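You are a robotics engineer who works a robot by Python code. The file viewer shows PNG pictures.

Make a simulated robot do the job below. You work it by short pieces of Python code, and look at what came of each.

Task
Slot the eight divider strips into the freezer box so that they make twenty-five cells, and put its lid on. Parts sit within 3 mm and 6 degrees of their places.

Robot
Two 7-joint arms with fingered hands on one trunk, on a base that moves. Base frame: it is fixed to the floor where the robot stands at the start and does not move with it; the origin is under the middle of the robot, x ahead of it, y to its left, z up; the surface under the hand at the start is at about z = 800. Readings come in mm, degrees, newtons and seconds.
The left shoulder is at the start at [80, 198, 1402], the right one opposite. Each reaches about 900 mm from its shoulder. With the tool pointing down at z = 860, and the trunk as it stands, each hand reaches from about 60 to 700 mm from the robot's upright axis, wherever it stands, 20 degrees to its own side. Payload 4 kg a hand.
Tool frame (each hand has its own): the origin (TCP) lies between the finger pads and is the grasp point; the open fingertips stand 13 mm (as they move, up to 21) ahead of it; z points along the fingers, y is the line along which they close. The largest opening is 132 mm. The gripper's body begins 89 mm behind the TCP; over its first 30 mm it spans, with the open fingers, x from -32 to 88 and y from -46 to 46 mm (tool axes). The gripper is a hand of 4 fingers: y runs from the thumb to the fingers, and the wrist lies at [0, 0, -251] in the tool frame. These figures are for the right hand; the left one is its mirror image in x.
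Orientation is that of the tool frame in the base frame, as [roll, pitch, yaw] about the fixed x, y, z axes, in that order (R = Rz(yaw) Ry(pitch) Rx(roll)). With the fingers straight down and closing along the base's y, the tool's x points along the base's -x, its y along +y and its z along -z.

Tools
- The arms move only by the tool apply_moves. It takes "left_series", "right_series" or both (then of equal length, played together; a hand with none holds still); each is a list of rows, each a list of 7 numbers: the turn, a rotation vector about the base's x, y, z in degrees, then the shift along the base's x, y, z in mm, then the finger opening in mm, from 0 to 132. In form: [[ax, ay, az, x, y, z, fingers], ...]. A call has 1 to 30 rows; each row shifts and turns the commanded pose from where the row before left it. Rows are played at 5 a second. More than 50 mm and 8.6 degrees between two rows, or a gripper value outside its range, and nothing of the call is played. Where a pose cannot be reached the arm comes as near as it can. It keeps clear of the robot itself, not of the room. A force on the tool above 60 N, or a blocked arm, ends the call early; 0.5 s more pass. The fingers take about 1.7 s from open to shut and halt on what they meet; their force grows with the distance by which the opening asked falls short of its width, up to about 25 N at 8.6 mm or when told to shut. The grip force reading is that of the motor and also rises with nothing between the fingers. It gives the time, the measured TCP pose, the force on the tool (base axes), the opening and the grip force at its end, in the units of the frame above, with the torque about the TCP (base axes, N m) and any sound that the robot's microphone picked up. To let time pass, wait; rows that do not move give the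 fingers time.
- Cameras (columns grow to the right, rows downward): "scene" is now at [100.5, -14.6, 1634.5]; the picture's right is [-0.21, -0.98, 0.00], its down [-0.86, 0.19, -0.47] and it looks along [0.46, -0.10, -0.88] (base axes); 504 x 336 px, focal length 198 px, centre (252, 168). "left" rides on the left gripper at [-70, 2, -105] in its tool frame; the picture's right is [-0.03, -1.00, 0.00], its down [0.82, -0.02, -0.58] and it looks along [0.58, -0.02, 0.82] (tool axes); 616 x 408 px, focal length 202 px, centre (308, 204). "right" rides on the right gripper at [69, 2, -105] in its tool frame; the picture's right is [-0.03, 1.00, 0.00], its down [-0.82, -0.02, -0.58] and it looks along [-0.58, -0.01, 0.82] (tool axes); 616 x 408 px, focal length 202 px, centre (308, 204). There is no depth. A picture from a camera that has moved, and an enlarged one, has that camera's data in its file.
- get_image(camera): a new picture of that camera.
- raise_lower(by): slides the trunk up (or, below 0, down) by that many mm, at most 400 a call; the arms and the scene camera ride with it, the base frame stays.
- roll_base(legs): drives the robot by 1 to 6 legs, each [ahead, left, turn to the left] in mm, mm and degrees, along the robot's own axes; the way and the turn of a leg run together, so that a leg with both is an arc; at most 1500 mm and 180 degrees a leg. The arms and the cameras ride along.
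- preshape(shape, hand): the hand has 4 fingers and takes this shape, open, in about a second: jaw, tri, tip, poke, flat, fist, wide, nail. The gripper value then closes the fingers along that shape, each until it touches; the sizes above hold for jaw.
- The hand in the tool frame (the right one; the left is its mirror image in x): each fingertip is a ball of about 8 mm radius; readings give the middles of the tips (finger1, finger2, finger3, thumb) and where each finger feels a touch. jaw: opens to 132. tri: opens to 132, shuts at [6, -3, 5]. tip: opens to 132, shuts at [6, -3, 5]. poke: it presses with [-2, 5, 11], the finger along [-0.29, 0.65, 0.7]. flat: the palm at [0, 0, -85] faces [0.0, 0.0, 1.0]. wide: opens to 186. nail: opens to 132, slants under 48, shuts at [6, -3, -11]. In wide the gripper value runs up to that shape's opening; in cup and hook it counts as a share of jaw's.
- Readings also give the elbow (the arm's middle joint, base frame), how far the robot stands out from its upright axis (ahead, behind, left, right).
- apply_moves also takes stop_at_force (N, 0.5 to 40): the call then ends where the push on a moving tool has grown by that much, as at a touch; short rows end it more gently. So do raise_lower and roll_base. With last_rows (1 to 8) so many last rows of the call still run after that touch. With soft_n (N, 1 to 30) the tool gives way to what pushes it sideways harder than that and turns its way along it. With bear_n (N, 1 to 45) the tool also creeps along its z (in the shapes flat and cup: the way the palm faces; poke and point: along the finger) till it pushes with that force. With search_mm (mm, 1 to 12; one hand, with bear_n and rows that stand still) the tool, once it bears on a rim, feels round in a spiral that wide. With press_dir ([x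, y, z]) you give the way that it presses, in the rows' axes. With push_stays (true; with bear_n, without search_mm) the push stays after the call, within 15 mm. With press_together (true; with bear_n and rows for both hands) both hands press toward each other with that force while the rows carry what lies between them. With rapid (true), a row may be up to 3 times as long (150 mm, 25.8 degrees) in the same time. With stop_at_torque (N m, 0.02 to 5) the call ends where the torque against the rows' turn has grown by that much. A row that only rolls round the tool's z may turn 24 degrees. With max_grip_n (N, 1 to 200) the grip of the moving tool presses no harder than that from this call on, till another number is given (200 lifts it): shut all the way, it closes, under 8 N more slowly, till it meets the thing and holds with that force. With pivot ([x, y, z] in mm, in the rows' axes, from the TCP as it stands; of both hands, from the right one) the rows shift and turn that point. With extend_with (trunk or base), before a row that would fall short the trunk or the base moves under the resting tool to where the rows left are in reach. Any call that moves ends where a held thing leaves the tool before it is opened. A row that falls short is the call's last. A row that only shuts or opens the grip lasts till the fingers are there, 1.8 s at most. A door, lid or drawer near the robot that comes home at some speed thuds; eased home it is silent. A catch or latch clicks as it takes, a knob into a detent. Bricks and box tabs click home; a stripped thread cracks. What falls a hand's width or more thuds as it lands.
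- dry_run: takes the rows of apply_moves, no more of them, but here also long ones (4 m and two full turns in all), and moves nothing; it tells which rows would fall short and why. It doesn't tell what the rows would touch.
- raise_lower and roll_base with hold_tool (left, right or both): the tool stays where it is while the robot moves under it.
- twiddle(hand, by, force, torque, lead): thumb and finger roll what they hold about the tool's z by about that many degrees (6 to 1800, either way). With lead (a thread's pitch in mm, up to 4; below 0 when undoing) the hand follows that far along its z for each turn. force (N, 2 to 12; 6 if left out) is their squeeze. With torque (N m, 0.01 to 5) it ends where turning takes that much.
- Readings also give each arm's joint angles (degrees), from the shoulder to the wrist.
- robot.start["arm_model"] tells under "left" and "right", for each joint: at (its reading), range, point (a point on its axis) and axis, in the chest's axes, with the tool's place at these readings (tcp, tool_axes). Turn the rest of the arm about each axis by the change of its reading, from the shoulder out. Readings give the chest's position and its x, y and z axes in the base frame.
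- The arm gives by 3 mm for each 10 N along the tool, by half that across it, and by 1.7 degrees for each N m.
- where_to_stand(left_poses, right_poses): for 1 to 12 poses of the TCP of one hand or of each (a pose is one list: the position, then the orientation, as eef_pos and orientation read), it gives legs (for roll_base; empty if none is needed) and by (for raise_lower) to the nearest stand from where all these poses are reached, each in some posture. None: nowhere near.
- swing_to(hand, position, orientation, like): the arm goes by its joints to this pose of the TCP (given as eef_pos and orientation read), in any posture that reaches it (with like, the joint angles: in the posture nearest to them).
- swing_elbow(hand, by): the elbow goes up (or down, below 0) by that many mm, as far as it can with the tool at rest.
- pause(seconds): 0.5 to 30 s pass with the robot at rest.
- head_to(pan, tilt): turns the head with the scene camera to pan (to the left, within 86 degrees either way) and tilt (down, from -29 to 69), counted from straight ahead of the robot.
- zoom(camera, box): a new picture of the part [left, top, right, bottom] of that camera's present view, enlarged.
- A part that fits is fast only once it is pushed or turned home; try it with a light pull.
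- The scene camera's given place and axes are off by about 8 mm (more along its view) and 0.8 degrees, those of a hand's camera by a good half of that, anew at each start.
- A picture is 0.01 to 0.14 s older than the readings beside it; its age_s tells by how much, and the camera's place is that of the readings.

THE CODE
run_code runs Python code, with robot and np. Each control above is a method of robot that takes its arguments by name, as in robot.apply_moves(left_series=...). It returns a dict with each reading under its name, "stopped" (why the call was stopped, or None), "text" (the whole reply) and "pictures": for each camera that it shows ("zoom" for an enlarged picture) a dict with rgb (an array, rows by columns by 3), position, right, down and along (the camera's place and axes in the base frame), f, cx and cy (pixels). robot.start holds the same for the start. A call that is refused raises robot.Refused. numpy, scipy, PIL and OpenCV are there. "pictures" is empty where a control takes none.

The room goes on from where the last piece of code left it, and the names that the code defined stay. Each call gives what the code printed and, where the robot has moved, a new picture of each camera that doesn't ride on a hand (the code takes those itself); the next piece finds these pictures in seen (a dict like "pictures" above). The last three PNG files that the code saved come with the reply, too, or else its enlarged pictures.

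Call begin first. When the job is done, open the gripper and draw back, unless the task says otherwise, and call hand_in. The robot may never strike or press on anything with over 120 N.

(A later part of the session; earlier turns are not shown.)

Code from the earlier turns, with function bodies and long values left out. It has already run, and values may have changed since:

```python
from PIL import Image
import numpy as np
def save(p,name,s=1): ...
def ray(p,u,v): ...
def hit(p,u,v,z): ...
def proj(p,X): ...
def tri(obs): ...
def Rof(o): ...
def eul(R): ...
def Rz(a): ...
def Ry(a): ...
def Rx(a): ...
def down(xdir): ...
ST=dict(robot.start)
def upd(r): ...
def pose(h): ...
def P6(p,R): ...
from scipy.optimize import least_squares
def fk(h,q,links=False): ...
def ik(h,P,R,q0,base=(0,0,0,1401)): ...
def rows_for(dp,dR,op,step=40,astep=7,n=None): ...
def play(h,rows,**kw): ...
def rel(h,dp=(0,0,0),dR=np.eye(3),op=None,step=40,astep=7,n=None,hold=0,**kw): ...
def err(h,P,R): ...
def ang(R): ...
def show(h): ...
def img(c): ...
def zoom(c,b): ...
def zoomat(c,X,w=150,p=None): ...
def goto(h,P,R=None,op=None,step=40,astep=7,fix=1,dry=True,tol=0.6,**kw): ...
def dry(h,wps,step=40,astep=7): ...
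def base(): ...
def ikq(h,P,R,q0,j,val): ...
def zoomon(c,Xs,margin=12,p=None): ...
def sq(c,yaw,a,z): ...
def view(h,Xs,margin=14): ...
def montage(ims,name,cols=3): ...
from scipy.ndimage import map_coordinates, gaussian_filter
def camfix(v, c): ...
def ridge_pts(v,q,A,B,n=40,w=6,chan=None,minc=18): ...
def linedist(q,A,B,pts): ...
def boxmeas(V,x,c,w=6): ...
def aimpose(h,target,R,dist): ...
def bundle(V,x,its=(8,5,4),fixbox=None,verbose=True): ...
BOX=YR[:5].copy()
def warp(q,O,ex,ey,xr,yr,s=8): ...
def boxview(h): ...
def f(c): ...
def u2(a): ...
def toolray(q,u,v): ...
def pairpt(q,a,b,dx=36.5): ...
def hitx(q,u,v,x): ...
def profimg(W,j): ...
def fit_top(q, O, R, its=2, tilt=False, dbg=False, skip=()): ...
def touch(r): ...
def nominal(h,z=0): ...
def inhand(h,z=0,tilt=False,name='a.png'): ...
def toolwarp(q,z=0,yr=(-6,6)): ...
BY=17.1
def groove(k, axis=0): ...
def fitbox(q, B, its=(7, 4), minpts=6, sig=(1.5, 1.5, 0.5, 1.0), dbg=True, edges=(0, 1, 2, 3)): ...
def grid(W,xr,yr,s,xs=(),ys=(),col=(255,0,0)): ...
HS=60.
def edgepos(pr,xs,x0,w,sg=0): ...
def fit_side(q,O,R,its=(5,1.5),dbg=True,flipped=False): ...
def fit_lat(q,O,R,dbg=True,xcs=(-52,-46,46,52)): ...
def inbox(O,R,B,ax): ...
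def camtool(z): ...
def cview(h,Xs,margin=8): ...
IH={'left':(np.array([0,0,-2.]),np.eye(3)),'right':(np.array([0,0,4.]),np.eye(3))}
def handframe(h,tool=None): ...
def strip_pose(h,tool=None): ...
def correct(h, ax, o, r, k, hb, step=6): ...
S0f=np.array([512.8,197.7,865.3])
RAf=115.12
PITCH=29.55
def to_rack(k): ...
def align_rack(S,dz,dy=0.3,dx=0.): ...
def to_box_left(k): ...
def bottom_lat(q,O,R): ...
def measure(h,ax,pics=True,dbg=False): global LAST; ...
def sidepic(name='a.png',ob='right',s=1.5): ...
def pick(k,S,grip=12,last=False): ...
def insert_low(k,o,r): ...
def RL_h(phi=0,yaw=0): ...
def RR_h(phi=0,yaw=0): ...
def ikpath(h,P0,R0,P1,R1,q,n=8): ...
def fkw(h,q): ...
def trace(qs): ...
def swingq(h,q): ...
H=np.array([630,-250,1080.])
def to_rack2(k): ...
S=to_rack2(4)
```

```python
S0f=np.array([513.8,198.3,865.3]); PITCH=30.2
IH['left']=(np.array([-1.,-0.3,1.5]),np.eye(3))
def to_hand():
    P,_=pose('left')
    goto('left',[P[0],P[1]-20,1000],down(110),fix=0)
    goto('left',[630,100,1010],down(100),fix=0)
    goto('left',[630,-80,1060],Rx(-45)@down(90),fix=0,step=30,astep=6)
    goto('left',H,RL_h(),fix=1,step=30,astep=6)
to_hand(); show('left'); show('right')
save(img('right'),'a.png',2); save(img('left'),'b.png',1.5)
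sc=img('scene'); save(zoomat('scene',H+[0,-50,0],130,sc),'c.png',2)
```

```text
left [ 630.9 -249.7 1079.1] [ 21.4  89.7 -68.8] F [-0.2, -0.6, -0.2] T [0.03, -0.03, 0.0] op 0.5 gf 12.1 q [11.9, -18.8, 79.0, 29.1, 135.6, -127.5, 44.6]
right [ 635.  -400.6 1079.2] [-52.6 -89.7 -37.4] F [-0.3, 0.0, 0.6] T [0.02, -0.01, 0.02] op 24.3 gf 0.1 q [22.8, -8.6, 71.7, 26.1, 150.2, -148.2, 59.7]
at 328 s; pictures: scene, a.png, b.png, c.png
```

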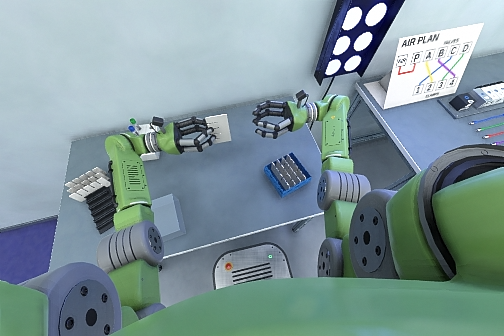

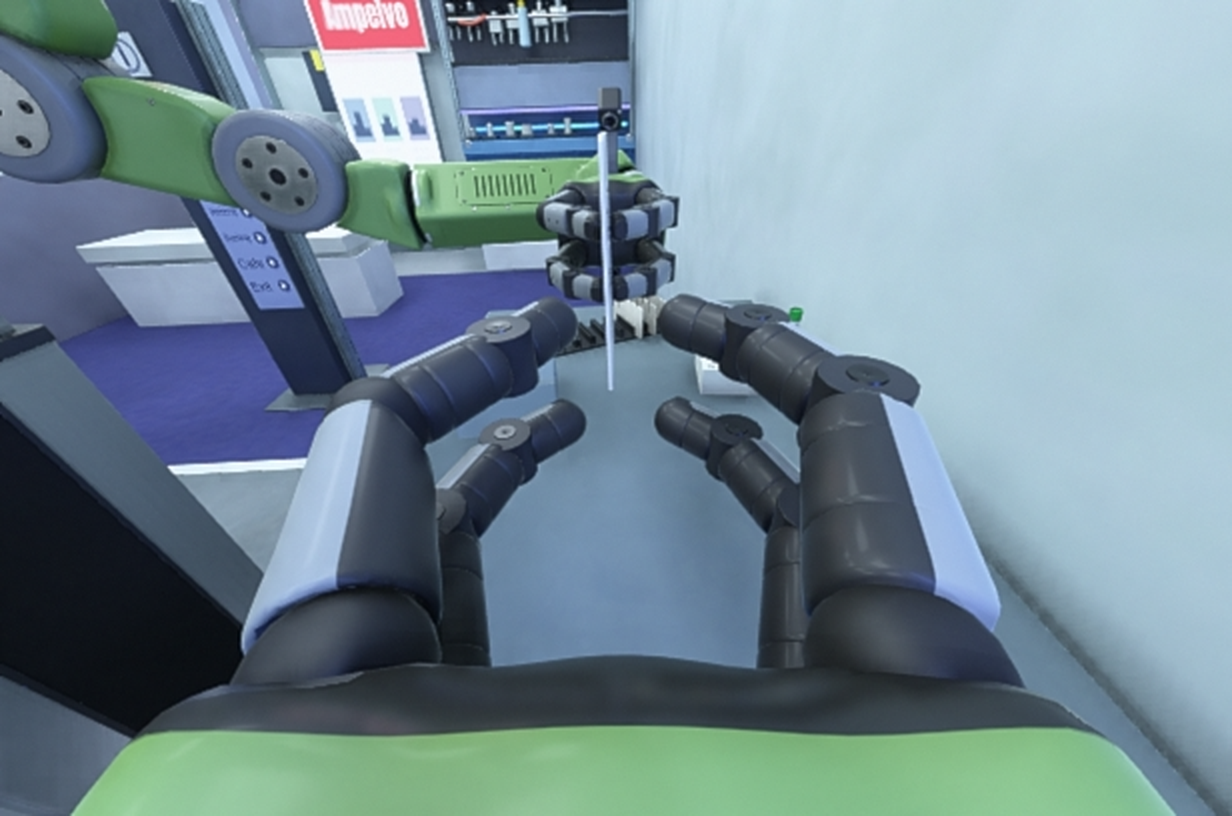

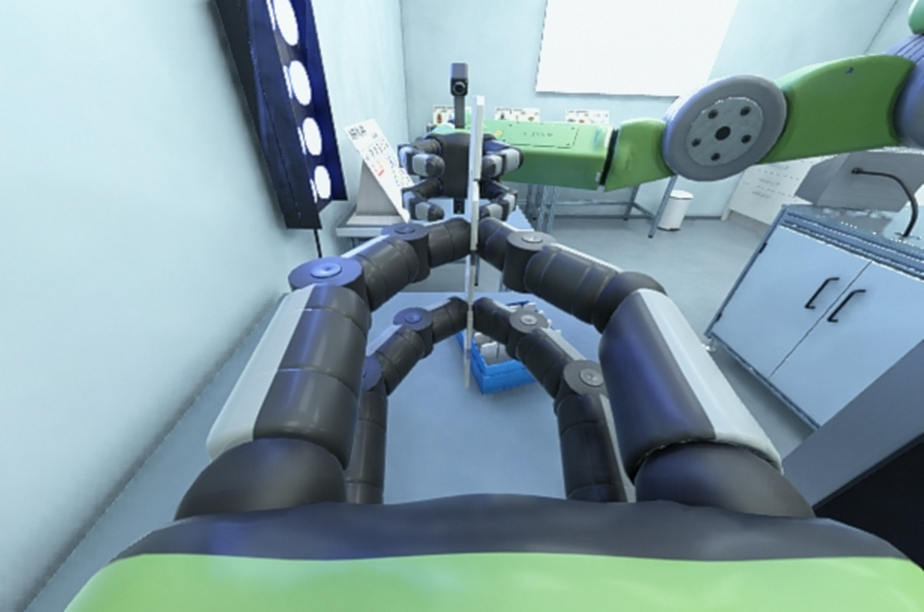

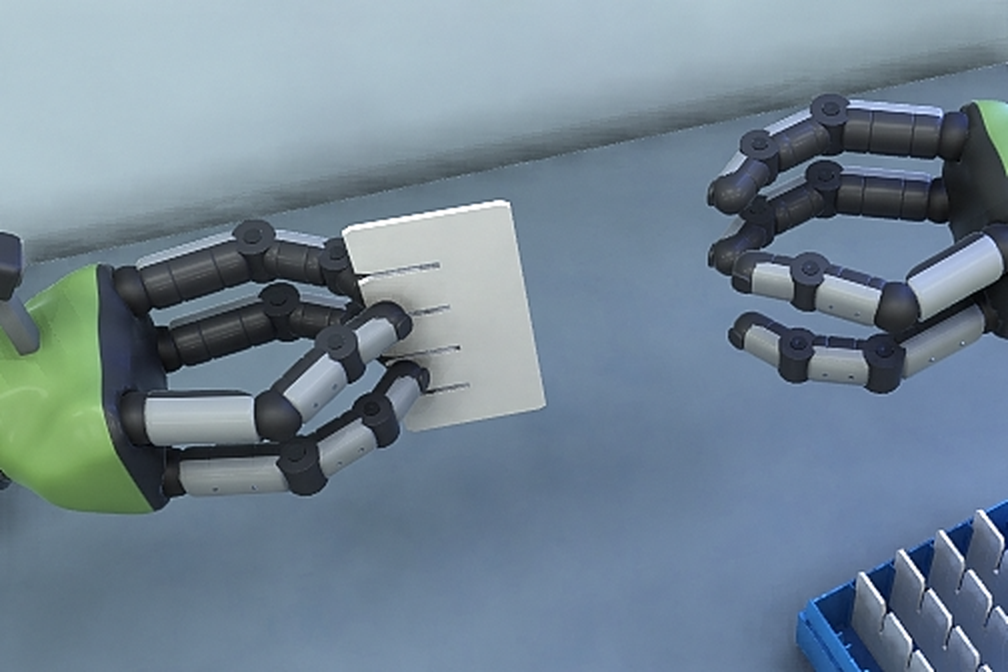

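```python
def flipped_from_left():
    O,R=strip_pose('left'); return O-HS*R[:,2],R@np.diag([1,-1,-1.])
def right_target(O,R,depth,dx=0):
    Rt=R@np.diag([-1,1,-1.]); return O-depth*R[:,2]-dx*R[:,0],Rt
O,R=flipped_from_left(); print(O,R)
P,Rt=right_target(O,R,-22,2); goto('right',P,Rt,fix=1,step=20); show('right')
q=cview('right',[O+68*R[:,0],O-68*R[:,0],O-66*R[:,0]-60*R[:,2]],10); save(q,'a.png',2)
W=warp(q,O,R[:,0],R[:,1],(-75,75),(-8,8),8); j=np.argmax(gaussian_filter(W.astype(float).mean(2).mean(1),4))
Image.fromarray(np.vstack([grid(W,(-75,75),(-8,8),8,(-61.25,61.25),(-1,1)),profimg(W,64)])).save('b.png')
```

```text
[ 630.99 -308.2  1080.39] [[ 0.  1. -0.]
 [-0. -0. -1.]
 [-1.  0.  0.]]
right [ 630.3 -330.7 1082.2] [177.8 -89.6  92.1] F [-1.2, -0.6, 0.1] T [0.0, 0.0, -0.04] op 24.5 gf 0.0 q [14.3, -16.3, 73.7, 33.8, 137.9, -131.7, 49.1]
at 330 s; pictures: scene, a.png, b.png
```

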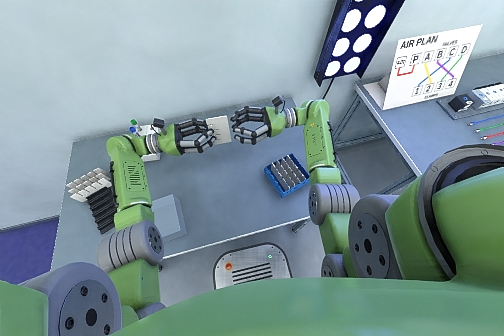

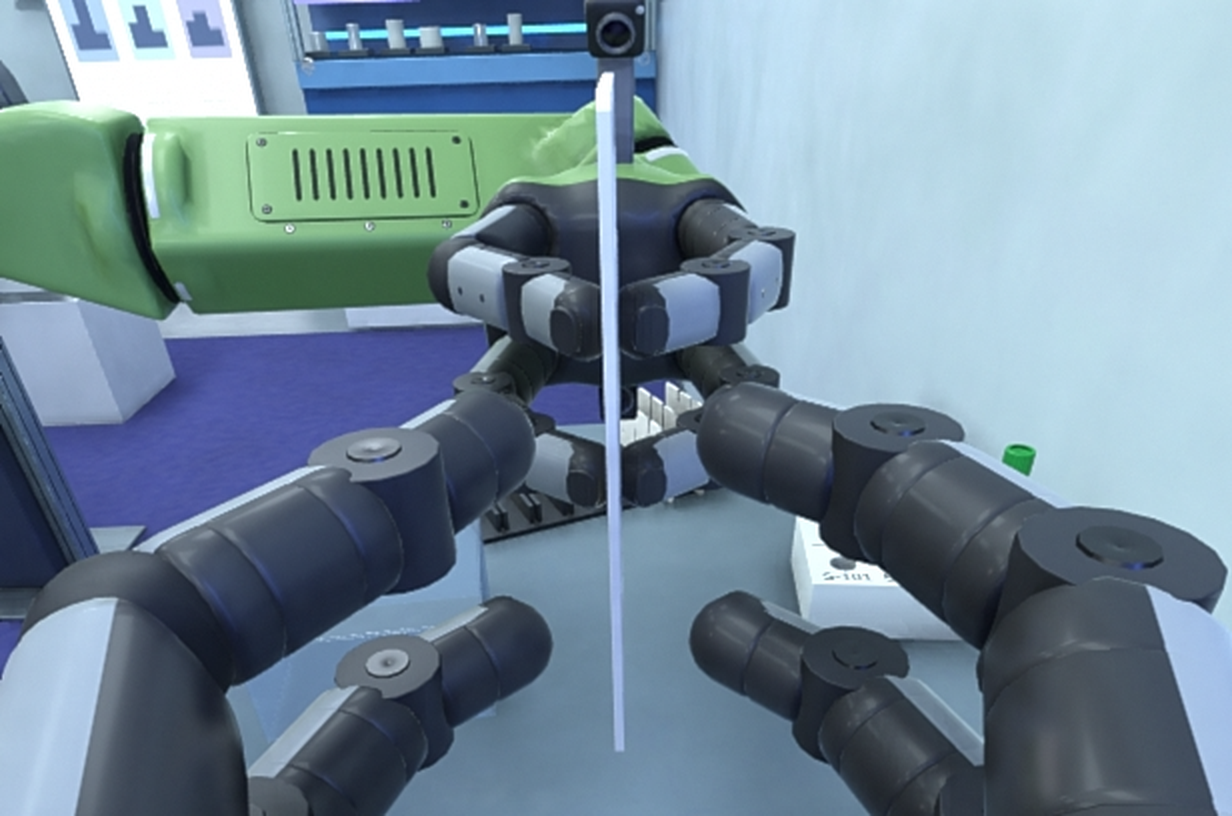

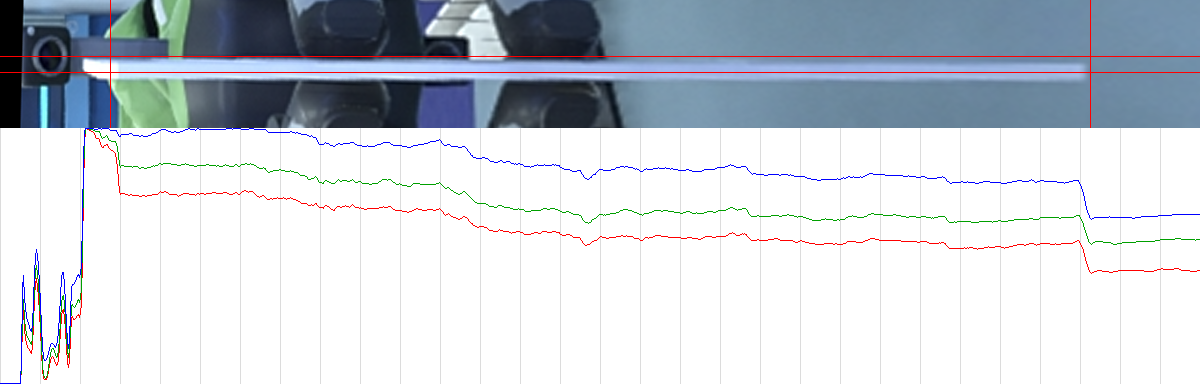

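```python
def fit_solid(q,O,R,dbg=True):
    O=np.array(O,float);R=R.copy()
    for it in range(2):
        W=warp(q,O,R[:,0],R[:,1],(-75,75),(-8,8),8).astype(float); g=W.mean(2)
        ys=8-(np.arange(g.shape[0])+.5)/8; xs=np.arange(g.shape[1])/8-75+1/16; xc=(-45,-38,-5,45,55); cy=[]
        for x in xc:
            pr=g[:,abs(xs-x)<2.5].mean(1); d=np.gradient(gaussian_filter(pr,1.2)); sc=np.roll(d,8)-np.roll(d,-8); sc[abs(ys)>(5 if it==0 else 2)]=-99; cy.append(ys[np.argmax(sc)])
        s=least_squares(lambda k:(np.polyval(k,xc)-cy)/.15,[0,np.median(cy)],loss='soft_l1'); k=s.x
        O=O+R[:,1]*k[1]; R=R@Rz(np.degrees(k[0]))
    W=warp(q,O,R[:,0],R[:,1],(-75,75),(-8,8),8); pr=W.astype(float)[60:68,:,0].mean(0)
    xf,ef=edgepos(pr,xs,61.25,5,-1)
    c=R.T@(np.array(q['position'])-O)
    if dbg: print(' solid: lat res',(s.fun*.15).round(2),'far',round(xf,2),round(ef,1),'cam',c)
    return O,R,xf,c,np.vstack([grid(W,(-75,75),(-8,8),8,(-63.25,-61.25,61.25),(-1,1)),profimg(W,64)])
O1,R1,xf,c,Wd=fit_solid(q,O+1.0*R[:,0]-1.8*R[:,2],R); print(R.T@(O1-O),eul(R.T@R1))
P,Rt=right_target(O1,R1,4,2); Pc,Rc=q['tool']
r=rel('right',P-Pc,Rt@Rc.T,n=14,op=16,stop_at_force=3,hold=1); show('right')
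q=cview('right',[O+68*R[:,0],O-68*R[:,0]],10); O2,R2,xf,c,Wd=fit_solid(q,O1,R1); Ph,Rh=handframe('right',q['tool']); print(Rh.T@(O2-Ph),eul(Rh.T@R2))
save(q,'a.png',1.5); Image.fromarray(Wd).save('b.png')
```

```text
solid: lat res [ 0.07 -0.05 -0.03  0.    0.01] far 61.44 5.9 cam [-69.99   2.19 131.17]
[ 1.   -0.95 -1.8 ] [-0.    0.   -0.04]
right [ 628.9 -302.3 1082.2] [129.2 -89.9 140.3] F [0.4, 0.0, 0.1] T [0.04, -0.01, 0.0] op 15.2 gf 0.0 q [10.7, -18.7, 73.9, 36.5, 134.1, -125.0, 45.4]
 solid: lat res [-0.07  0.05  0.05 -0.08  0.04] far 60.56 2.3 cam [-69.7   -0.37 105.05]
[3.29 0.14 2.25] [-0.22 -0.23  0.03]
at 333 s; pictures: scene, a.png, b.png
```

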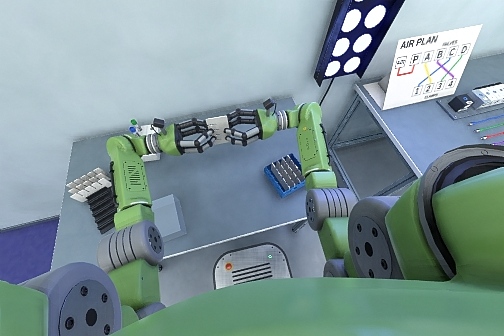

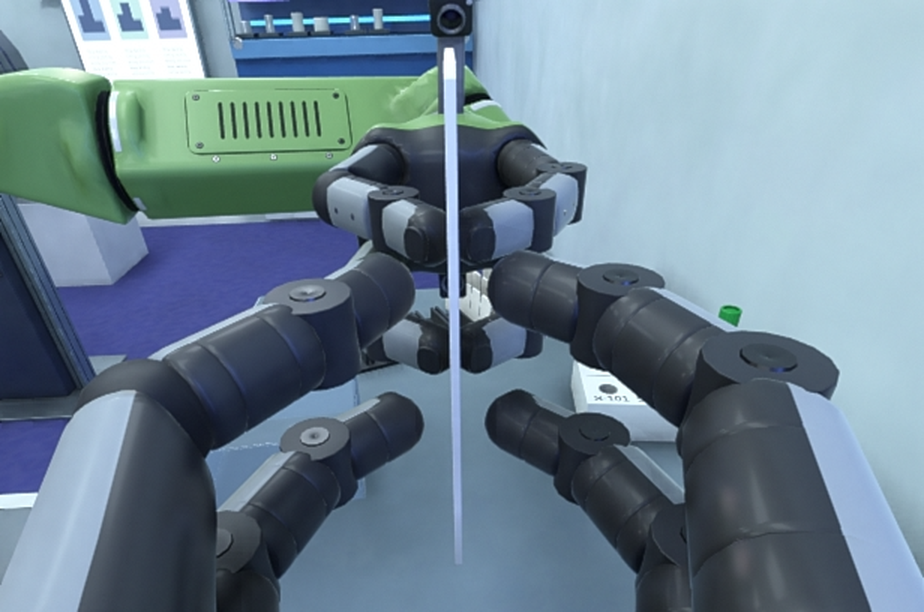

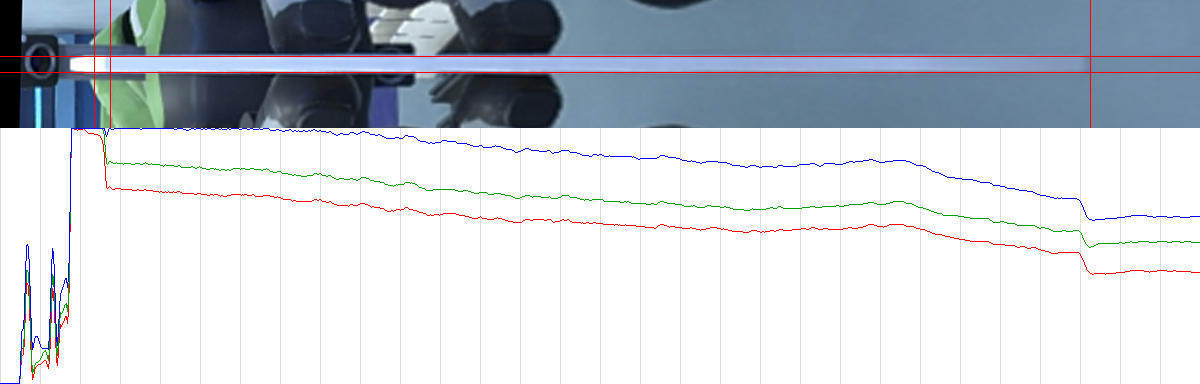

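```python
r=rel('right',op=0,hold=4,max_grip_n=12); show('right'); show('left'); print(touch(r))
assert ST['right_finger_force']>8 and 'right_touch' in r['text']
r=rel('left',op=14,hold=3); print(touch(r)); rel('left',[0,40,0],n=6); rel('left',[0,60,0],n=3,hold=1); show('right')
IH['right']=(np.array([2.6,0,3.]),np.eye(3))
O,R=strip_pose('right'); q=cview('right',[O+68*R[:,0],O-68*R[:,0]],10); O,R=strip_pose('right',q['tool']); O2,R2,xf,c,Wd=fit_solid(q,O,R); Ph,Rh=handframe('right',q['tool']); print(Rh.T@(O2-Ph),eul(Rh.T@R2))
save(q,'a.png',1.5); Image.fromarray(Wd).save('b.png')
sc=img('scene'); save(zoomat('scene',O-30*R[:,2],100,sc),'c.png',2)
```

```text
right [ 628.9 -302.  1082.1] [111.6 -89.9 158. ] F [-0.6, 0.6, 0.2] T [0.04, -0.01, 0.02] op 0.2 gf 12.5 q [10.7, -18.7, 73.9, 36.5, 134.1, -125.0, 45.3]
left [ 630.1 -250.4 1078.9] [ 12.7  89.7 -77.4] F [-0.2, -1.2, -0.4] T [0.01, 0.01, 0.0] op 0.5 gf 12.2 q [11.8, -18.4, 78.6, 28.1, 135.3, -127.4, 43.4]
['left_touch: [[-17.9, 1.2, 4.1], [18.1, 1.2, 4.0], [17.9, -1.1, 4.1], [-18.2, -1.6, 4.4]]', 'right_touch: [[18.5, 1.6, 5.1], [-18.6, 0.6, 5.5], [-17.1, -0.7, 5.3], [17.7, 0.0, 5.3]]']
['right_touch: [[17.4, 1.3, 5.2], [-18.1, 0.9, 4.7], [-18.7, -1.0, 5.3], [18.0, -0.2, 4.7]]']
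right [ 628.9 -302.3 1082.1] [132.4 -89.9 137.2] F [-0.3, 0.1, -0.1] T [0.02, 0.02, 0.02] op 0.2 gf 12.1 q [10.7, -18.8, 73.9, 36.5, 134.1, -125.1, 45.3]
 solid: lat res [ 0.02  0.01 -0.04  0.02  0.  ] far 62.69 2.2 cam [-69.43  -0.23 104.01]
[2.6  0.08 3.  ] [-0.    0.   -0.23]
at 340 s; pictures: scene, a.png, b.png, c.png
```

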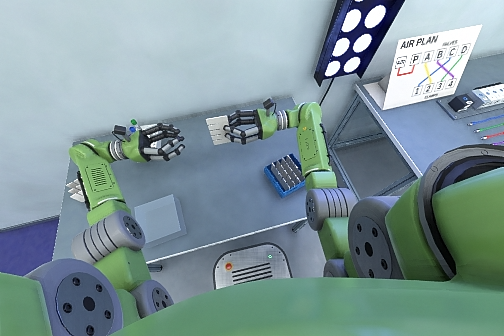

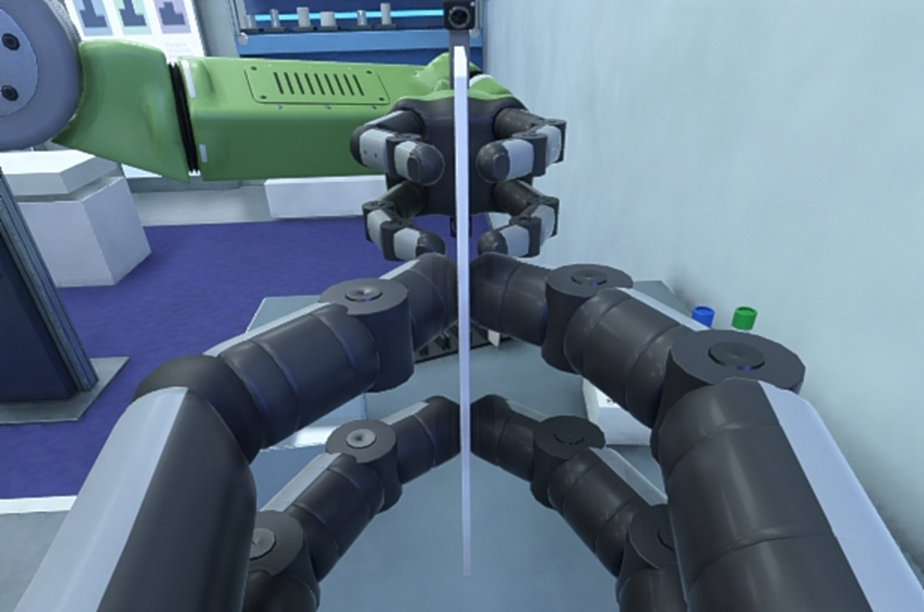

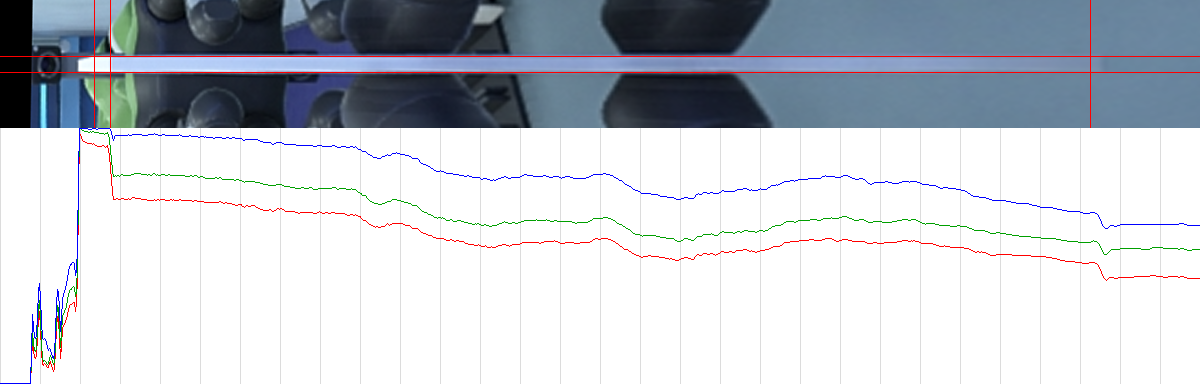

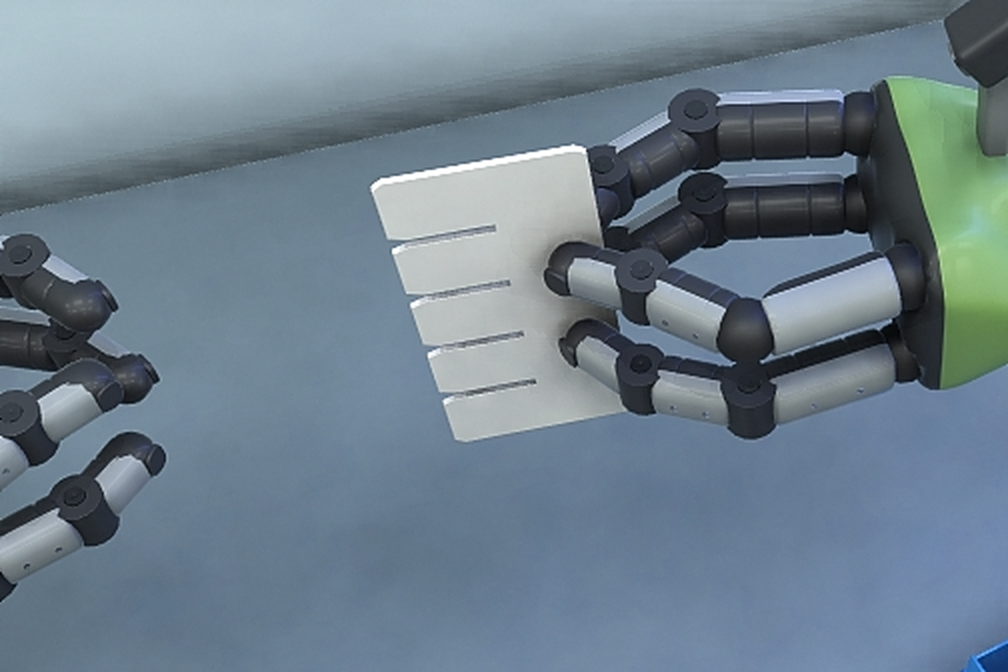

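```python
def inhand_right(q=None,pic=True):
    if q is None:
        O,R=strip_pose('right'); q=cview('right',[O+68*R[:,0],O-68*R[:,0]],10)
    for it in range(2):
        O,R=strip_pose('right',q['tool']); O,R,xf,c,Wd=fit_solid(q,O,R,dbg=False)
        W=warp(q,O,R[:,0],R[:,1],(-75,75),(-8,8),8); pr=W.astype(float)[60:68,:,0].mean(0); xs=np.arange(len(pr))/8-75+1/16
        xb,eb=edgepos(pr,xs,-65,3.5,1); xn,en=edgepos(pr,xs,xb+4.3,3,-1)
        pts=np.array([[-61.25,0],[61.25,0],[-63.25,-57]]); ob=np.array([xn,xf,xb])
        def f(p):
            X=pts[:,0]+p[0]+np.radians(p[2])*pts[:,1]; Zz=pts[:,1]+p[1]-np.radians(p[2])*pts[:,0]
            return np.r_[(c[0]+(X-c[0])*c[2]/(c[2]-Zz)-ob)/.15,p[2]/1.]
        p=least_squares(f,[0,0,0]).x
        O=O+R@np.array([p[0],0,p[1]]); R=R@Ry(p[2]); Ph,Rh=handframe('right',q['tool']); IH['right']=(Rh.T@(O-Ph),Rh.T@R)
    print(' in right hand',IH['right'][0],eul(IH['right'][1]),'edges',ob,round(eb,1),round(en,1))
    if pic: Image.fromarray(Wd).save('c.png')
inhand_right(q)
def to_box_right(k):
    g=np.r_[BOX[:2],0]+k*u2(BY)
    goto('right',[625,-440,1030],Rx(45)@down(100),fix=0,step=30,astep=6)
    goto('right',[600,-490,975],down(107),fix=0,step=30,astep=6)
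    goto('right',g+[0,0,945],down(BY+90),fix=0); goto('right',g+[0,0,930],down(BY+90),fix=0)
def measure_up(pics=True):
    h='right'; ax=-90
    O,R=strip_pose(h); rim=sq(BOX[:2],BOX[2],66,849)
    ql=cview(h,np.r_[rim,[O+66*R[:,0],O-66*R[:,0]]],6); Bl=fitbox(ql,BOX,dbg=True,sig=(2,2,.7,1))
    O,R=strip_pose(h,ql['tool']); O2,R2,xf,c,Wd=fit_solid(ql,O,R); print(' lat shift',R.T@(O2-O),eul(R.T@R2))
    o,r=inbox(O,R,Bl,ax); print(' top',o,'bottom',o-HS*r[:,2],'rpy',eul(r))
    if pics:
        Wb=warp(ql,O-46*0*R[:,2]-HS*R[:,2],R[:,0],R[:,1],(-75,75),(-8,8),8)
        Image.fromarray(np.vstack([Wd,grid(Wb,(-75,75),(-8,8),8,(-63.25,63.25,-37.5,-12.5,12.5,37.5),(-1,1))])).save('a.png'); save(ql,'b.png',2)
    global LAST; LAST=dict(ql=ql,Bl=Bl)
    return o,r
to_box_right(37.5); show('right'); o,r=measure_up()
```

```text
in right hand [2.67 0.11 3.85] [ 0.   -0.16 -0.24] edges [-61.31  61.19 -65.44] 36.9 9.9
right [ 588.6 -498.6  929.9] [-179.8   -0.5  106.9] F [0.0, 0.2, -0.2] T [0.03, 0.01, -0.02] op 0.2 gf 12.2 q [3.3, -27.9, 75.1, 63.8, 57.9, -144.8, 37.5]
 box right [ 552.29 -507.9    17.53   64.52  849.55] [(0, 57, -0.13), (1, 41, 0.1), (2, 25, -0.45), (3, 43, 0.29)]
 solid: lat res [ 0.02  0.02 -0.08  0.08 -0.04] far 60.81 21.8 cam [-69.21  -0.14 103.36]
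 lat shift [-0.   -0.17  0.  ] [-0.    0.   -0.04]
 top [ 4.48 37.78 84.79] bottom [ 4.23 37.55 24.79] rpy [-0.22  0.24 -1.05]
at 345 s; pictures: scene, c.png, a.png, b.png
```

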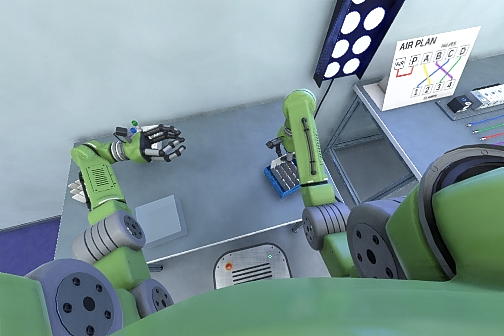

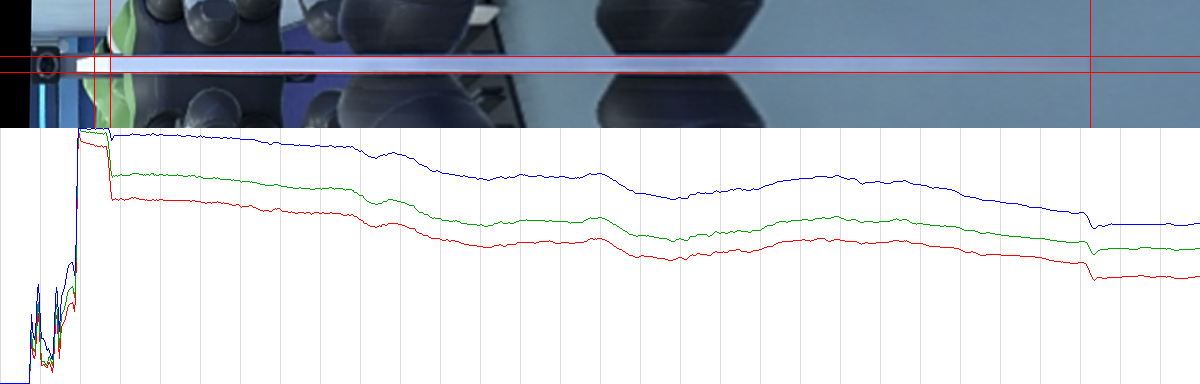

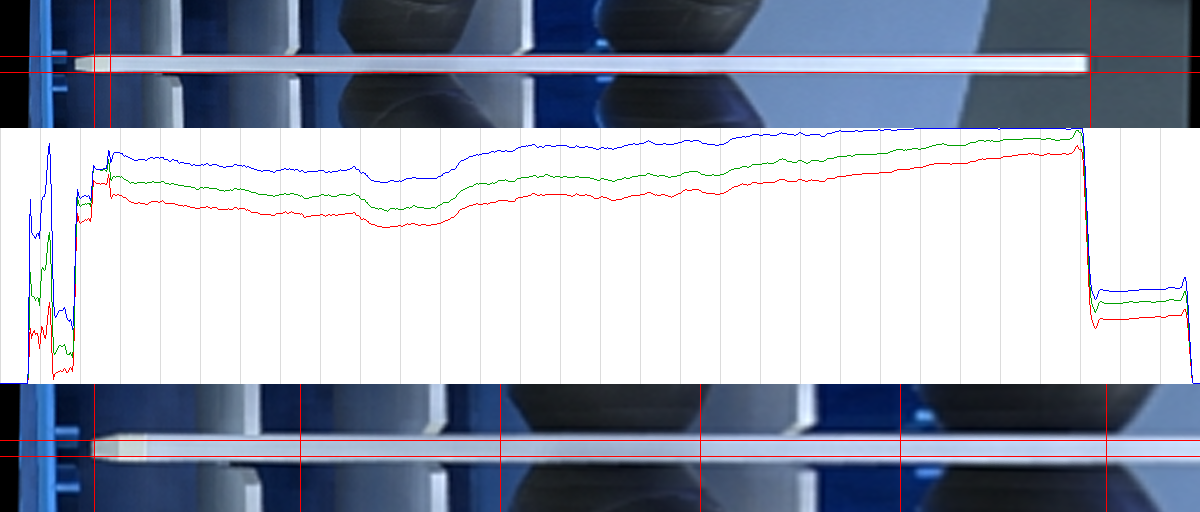

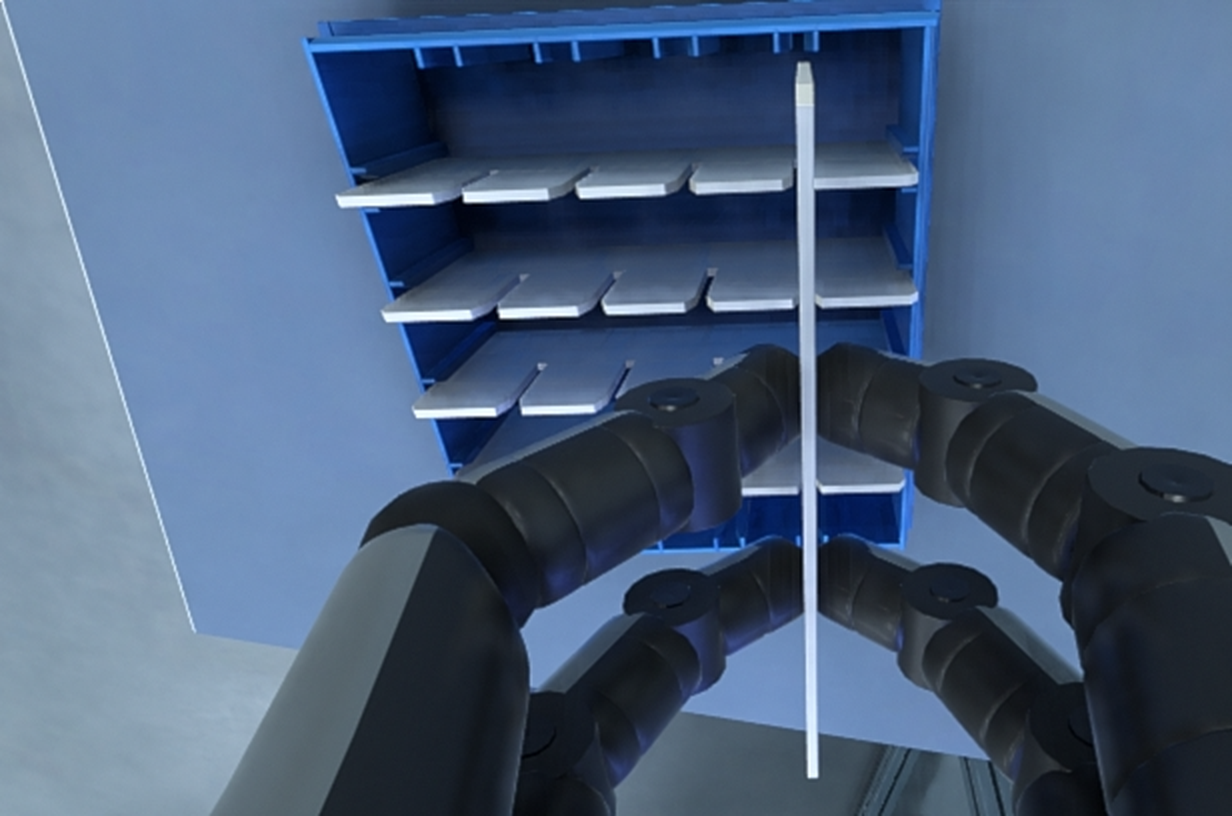

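```python
BOX[:3]=[552.4,-508.4,17.45]; BY=17.45
correct('right',-90,o,r,37.5,19); o,r=measure_up(); correct('right',-90,o,r,37.5,17.5); o,r=measure_up(); show('right')
sc=img('scene'); save(zoomat('scene',np.r_[BOX[:2],865],84,sc),'c.png',2)
```

```text
box right [ 552.61 -508.59   17.6    64.52  850.19] [(0, 60, 0.0), (1, 39, 0.07), (2, 10, -0.75), (3, 44, 0.1)]
 solid: lat res [0. 0. 0. 0. 0.] far 60.69 24.9 cam [-69.21  -0.16 103.36]
 lat shift [-0.  -0.2  0. ] [-0.    0.   -0.07]
 top [-1.19 38.12 78.68] bottom [-1.16 38.35 18.68] rpy [ 0.22 -0.03 -0.01]
 box right [ 550.72 -506.86   17.59   64.52  849.21] [(0, 41, -0.02), (1, 37, 0.08), (2, 9, -0.72), (3, 43, 0.09)]
 solid: lat res [ 0.07 -0.05 -0.05  0.08 -0.04] far 60.69 21.5 cam [-69.21  -0.17 103.36]
 lat shift [ 0.   -0.17  0.  ] [-0.    0.   -0.06]
 top [-0.46 37.47 76.68] bottom [-0.41 37.64 16.68] rpy [ 0.17 -0.05 -0.01]
right [ 587.1 -494.   923. ] [179.9  -0.1 107.8] F [-0.3, -0.2, 0.4] T [-0.03, 0.04, -0.01] op 0.2 gf 12.0 q [2.5, -28.4, 73.1, 65.8, 56.2, -142.8, 35.7]
at 347 s; pictures: scene, a.png, b.png, c.png
```

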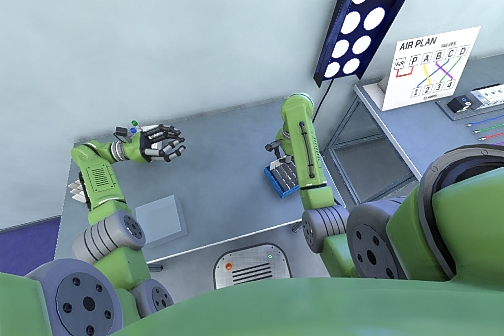

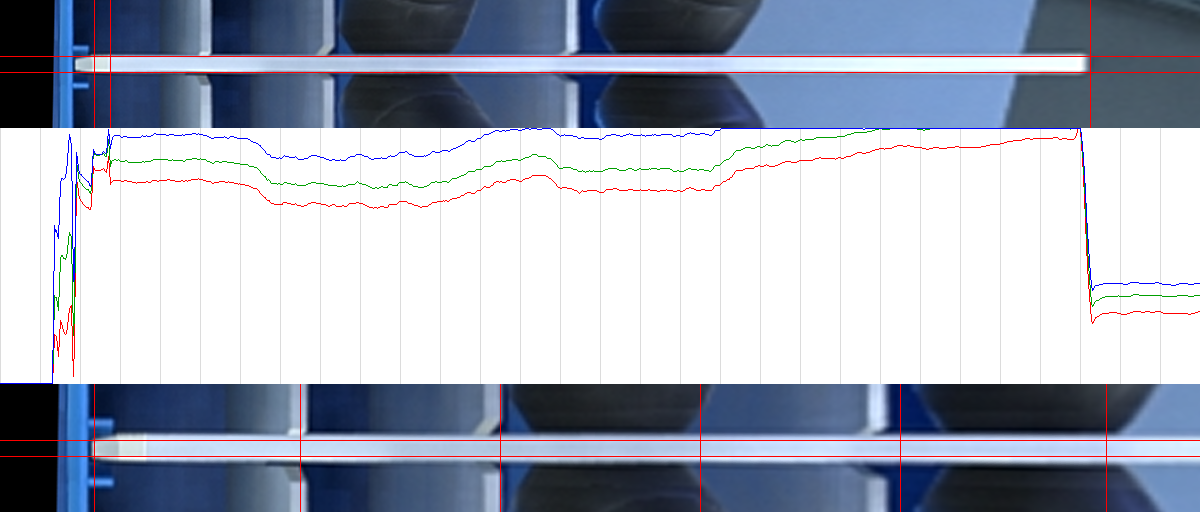

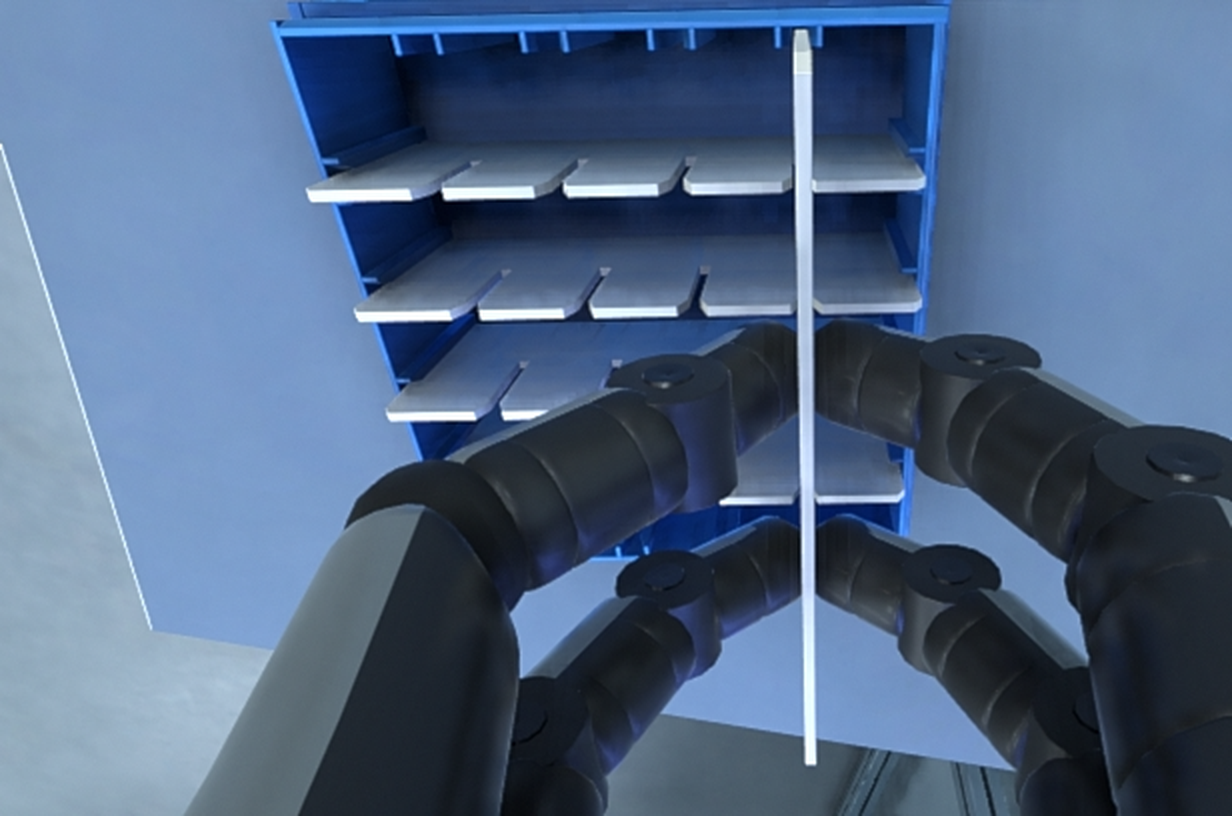

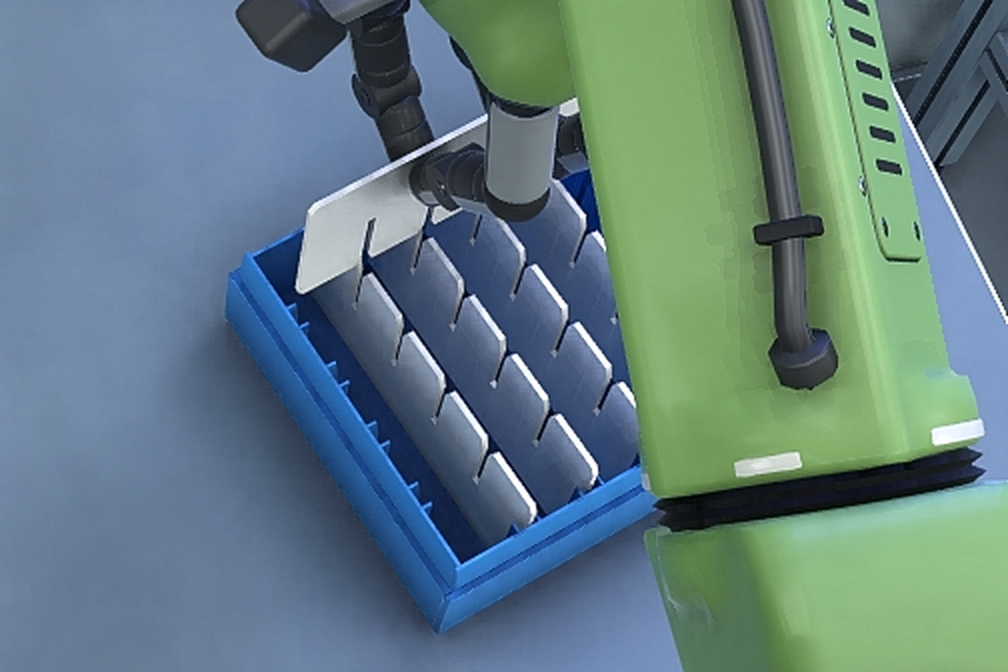

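```python
correct('right',-90,o,r,37.5,16.7)
r_=rel('right',[0,0,-22],n=28,stop_at_force=3); show('right')
if not r_['stopped']:
    r_=rel('right',[0,0,-22],n=22,stop_at_force=3); show('right'); print(touch(r_))
o,r=measure_up()
sc=img('scene'); save(zoomat('scene',np.r_[BOX[:2],865],84,sc),'c.png',2)
```

```text
right [ 587.  -494.6  899.8] [-179.7   -0.4  107.8] F [0.8, -0.1, 0.0] T [0.03, 0.0, -0.01] op 0.2 gf 11.7 q [2.6, -26.7, 68.7, 65.9, 53.1, -138.5, 32.4]
right [ 586.6 -495.7  878.2] [-179.7   -0.3  107.8] F [-0.2, 0.5, 0.5] T [0.01, 0.0, 0.02] op 0.2 gf 12.4 q [2.7, -25.5, 64.6, 66.4, 50.0, -134.0, 29.1]
['right_touch: [[19.1, 0.7, 4.8], [-17.8, 1.1, 4.5], [-18.6, -1.0, 5.6], [17.8, -1.1, 5.5]]']
 box right [ 551.99 -507.61   17.63   64.52  849.52] [(0, 44, -0.1), (1, 32, 0.12), (2, 26, -0.26), (3, 28, 0.27)]
 solid: lat res [ 0.01  0.01 -0.02 -0.06  0.06] far 60.56 16.5 cam [-69.21  -0.2  103.36]
 lat shift [ 0.   -0.17  0.  ] [ 0.    0.   -0.09]
 top [ 0.42 37.74 32.73] bottom [  0.26  37.45 -27.27] rpy [-0.27  0.15 -0.01]
at 359 s; pictures: scene, a.png, b.png, c.png
```

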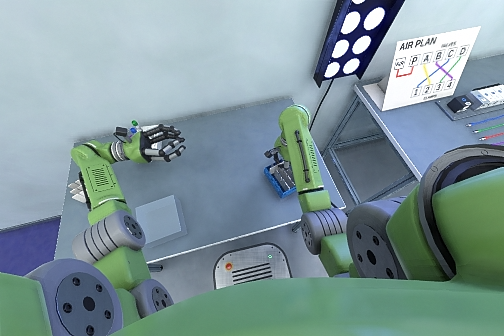

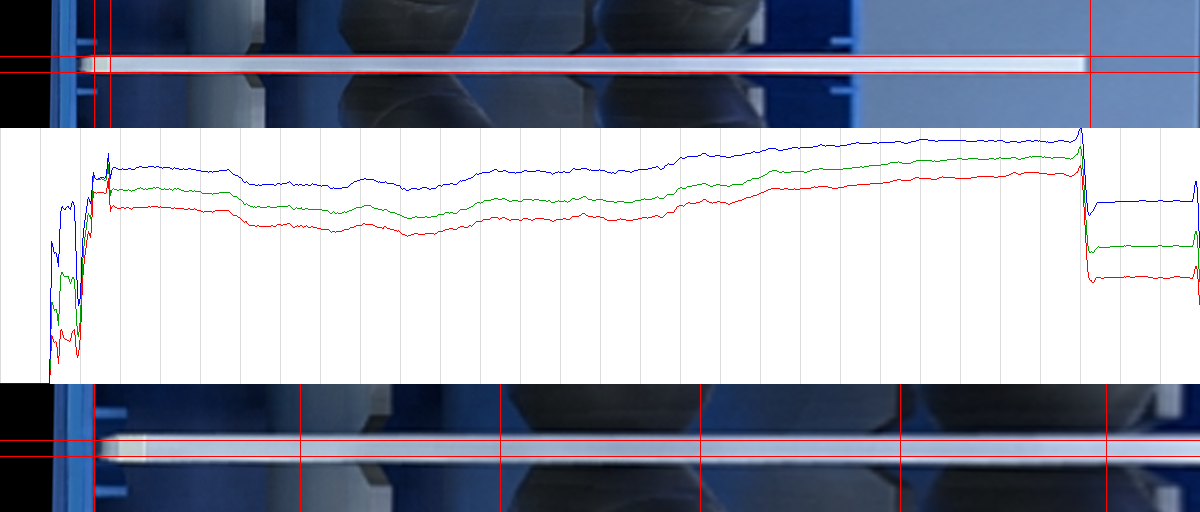

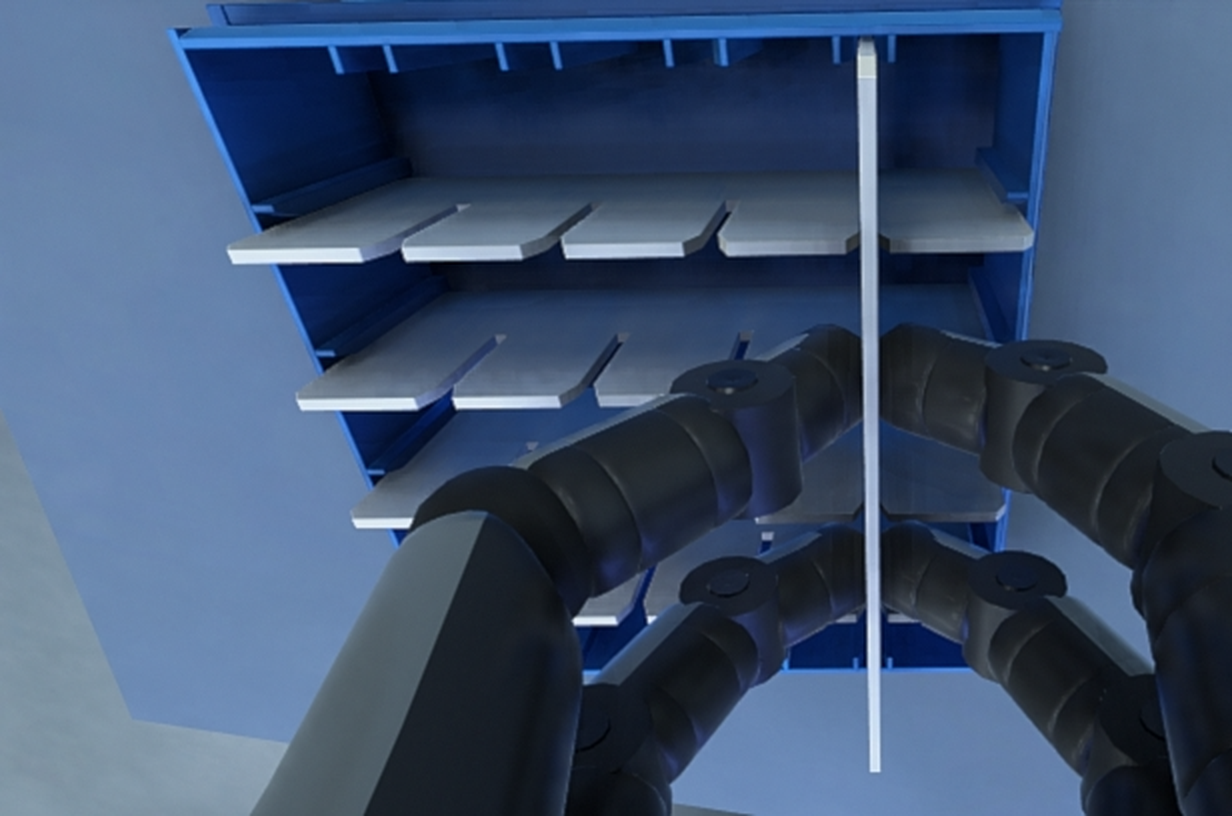

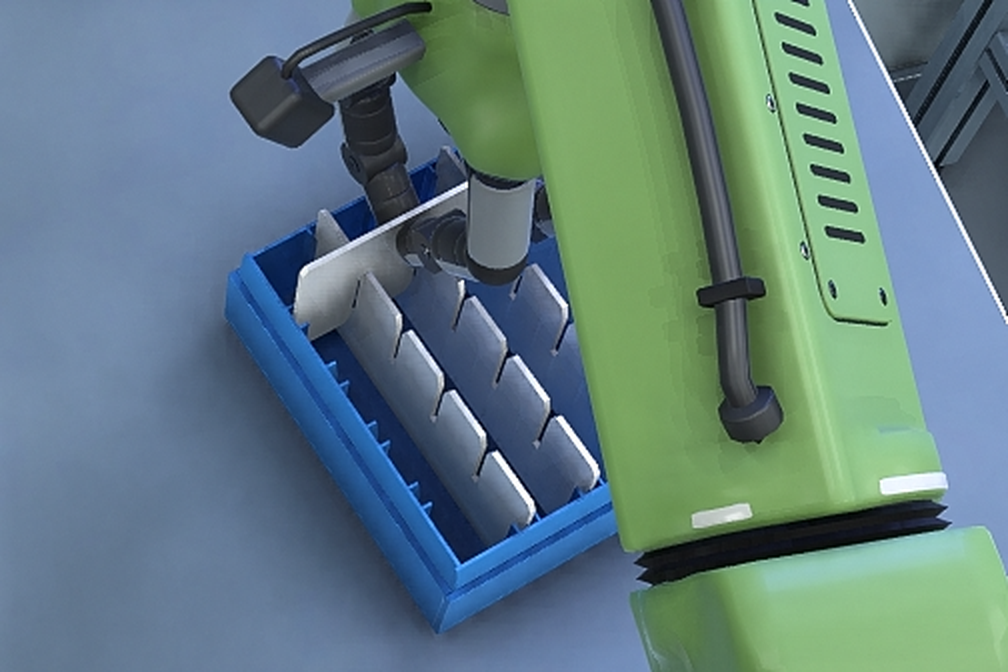

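```python
r_=rel('right',[0,0,-2],n=4,stop_at_force=2.5)
r_=rel('right',op=10,hold=5); print(touch(r_)); show('right'); rel('right',[0,0,30],n=6,hold=1)
q=cview('right',np.r_[sq(BOX[:2],BY,66,849),sq(BOX[:2],BY,66,865)],4); save(q,'a.png',2)
sc=img('scene'); save(zoomat('scene',np.r_[BOX[:2],865],84,sc),'c.png',2)
```

```text
STOPPED: stopped in row 4 (right hand): the force on the tool changed by as much as was asked; the commanded pose now lies on the row's line, as far along as the tool got
['right_touch: [-, [-14.6, 10.1, 13.8], -, -]']
right [ 586.7 -494.8  876.9] [-179.7   -0.3  107.8] F [0.2, 0.7, 0.5] T [-0.01, 0.02, 0.02] op 9.6 gf 0.2 q [2.6, -25.5, 64.4, 66.4, 49.8, -133.8, 29.0]
at 364 s; pictures: scene, a.png, c.png
```

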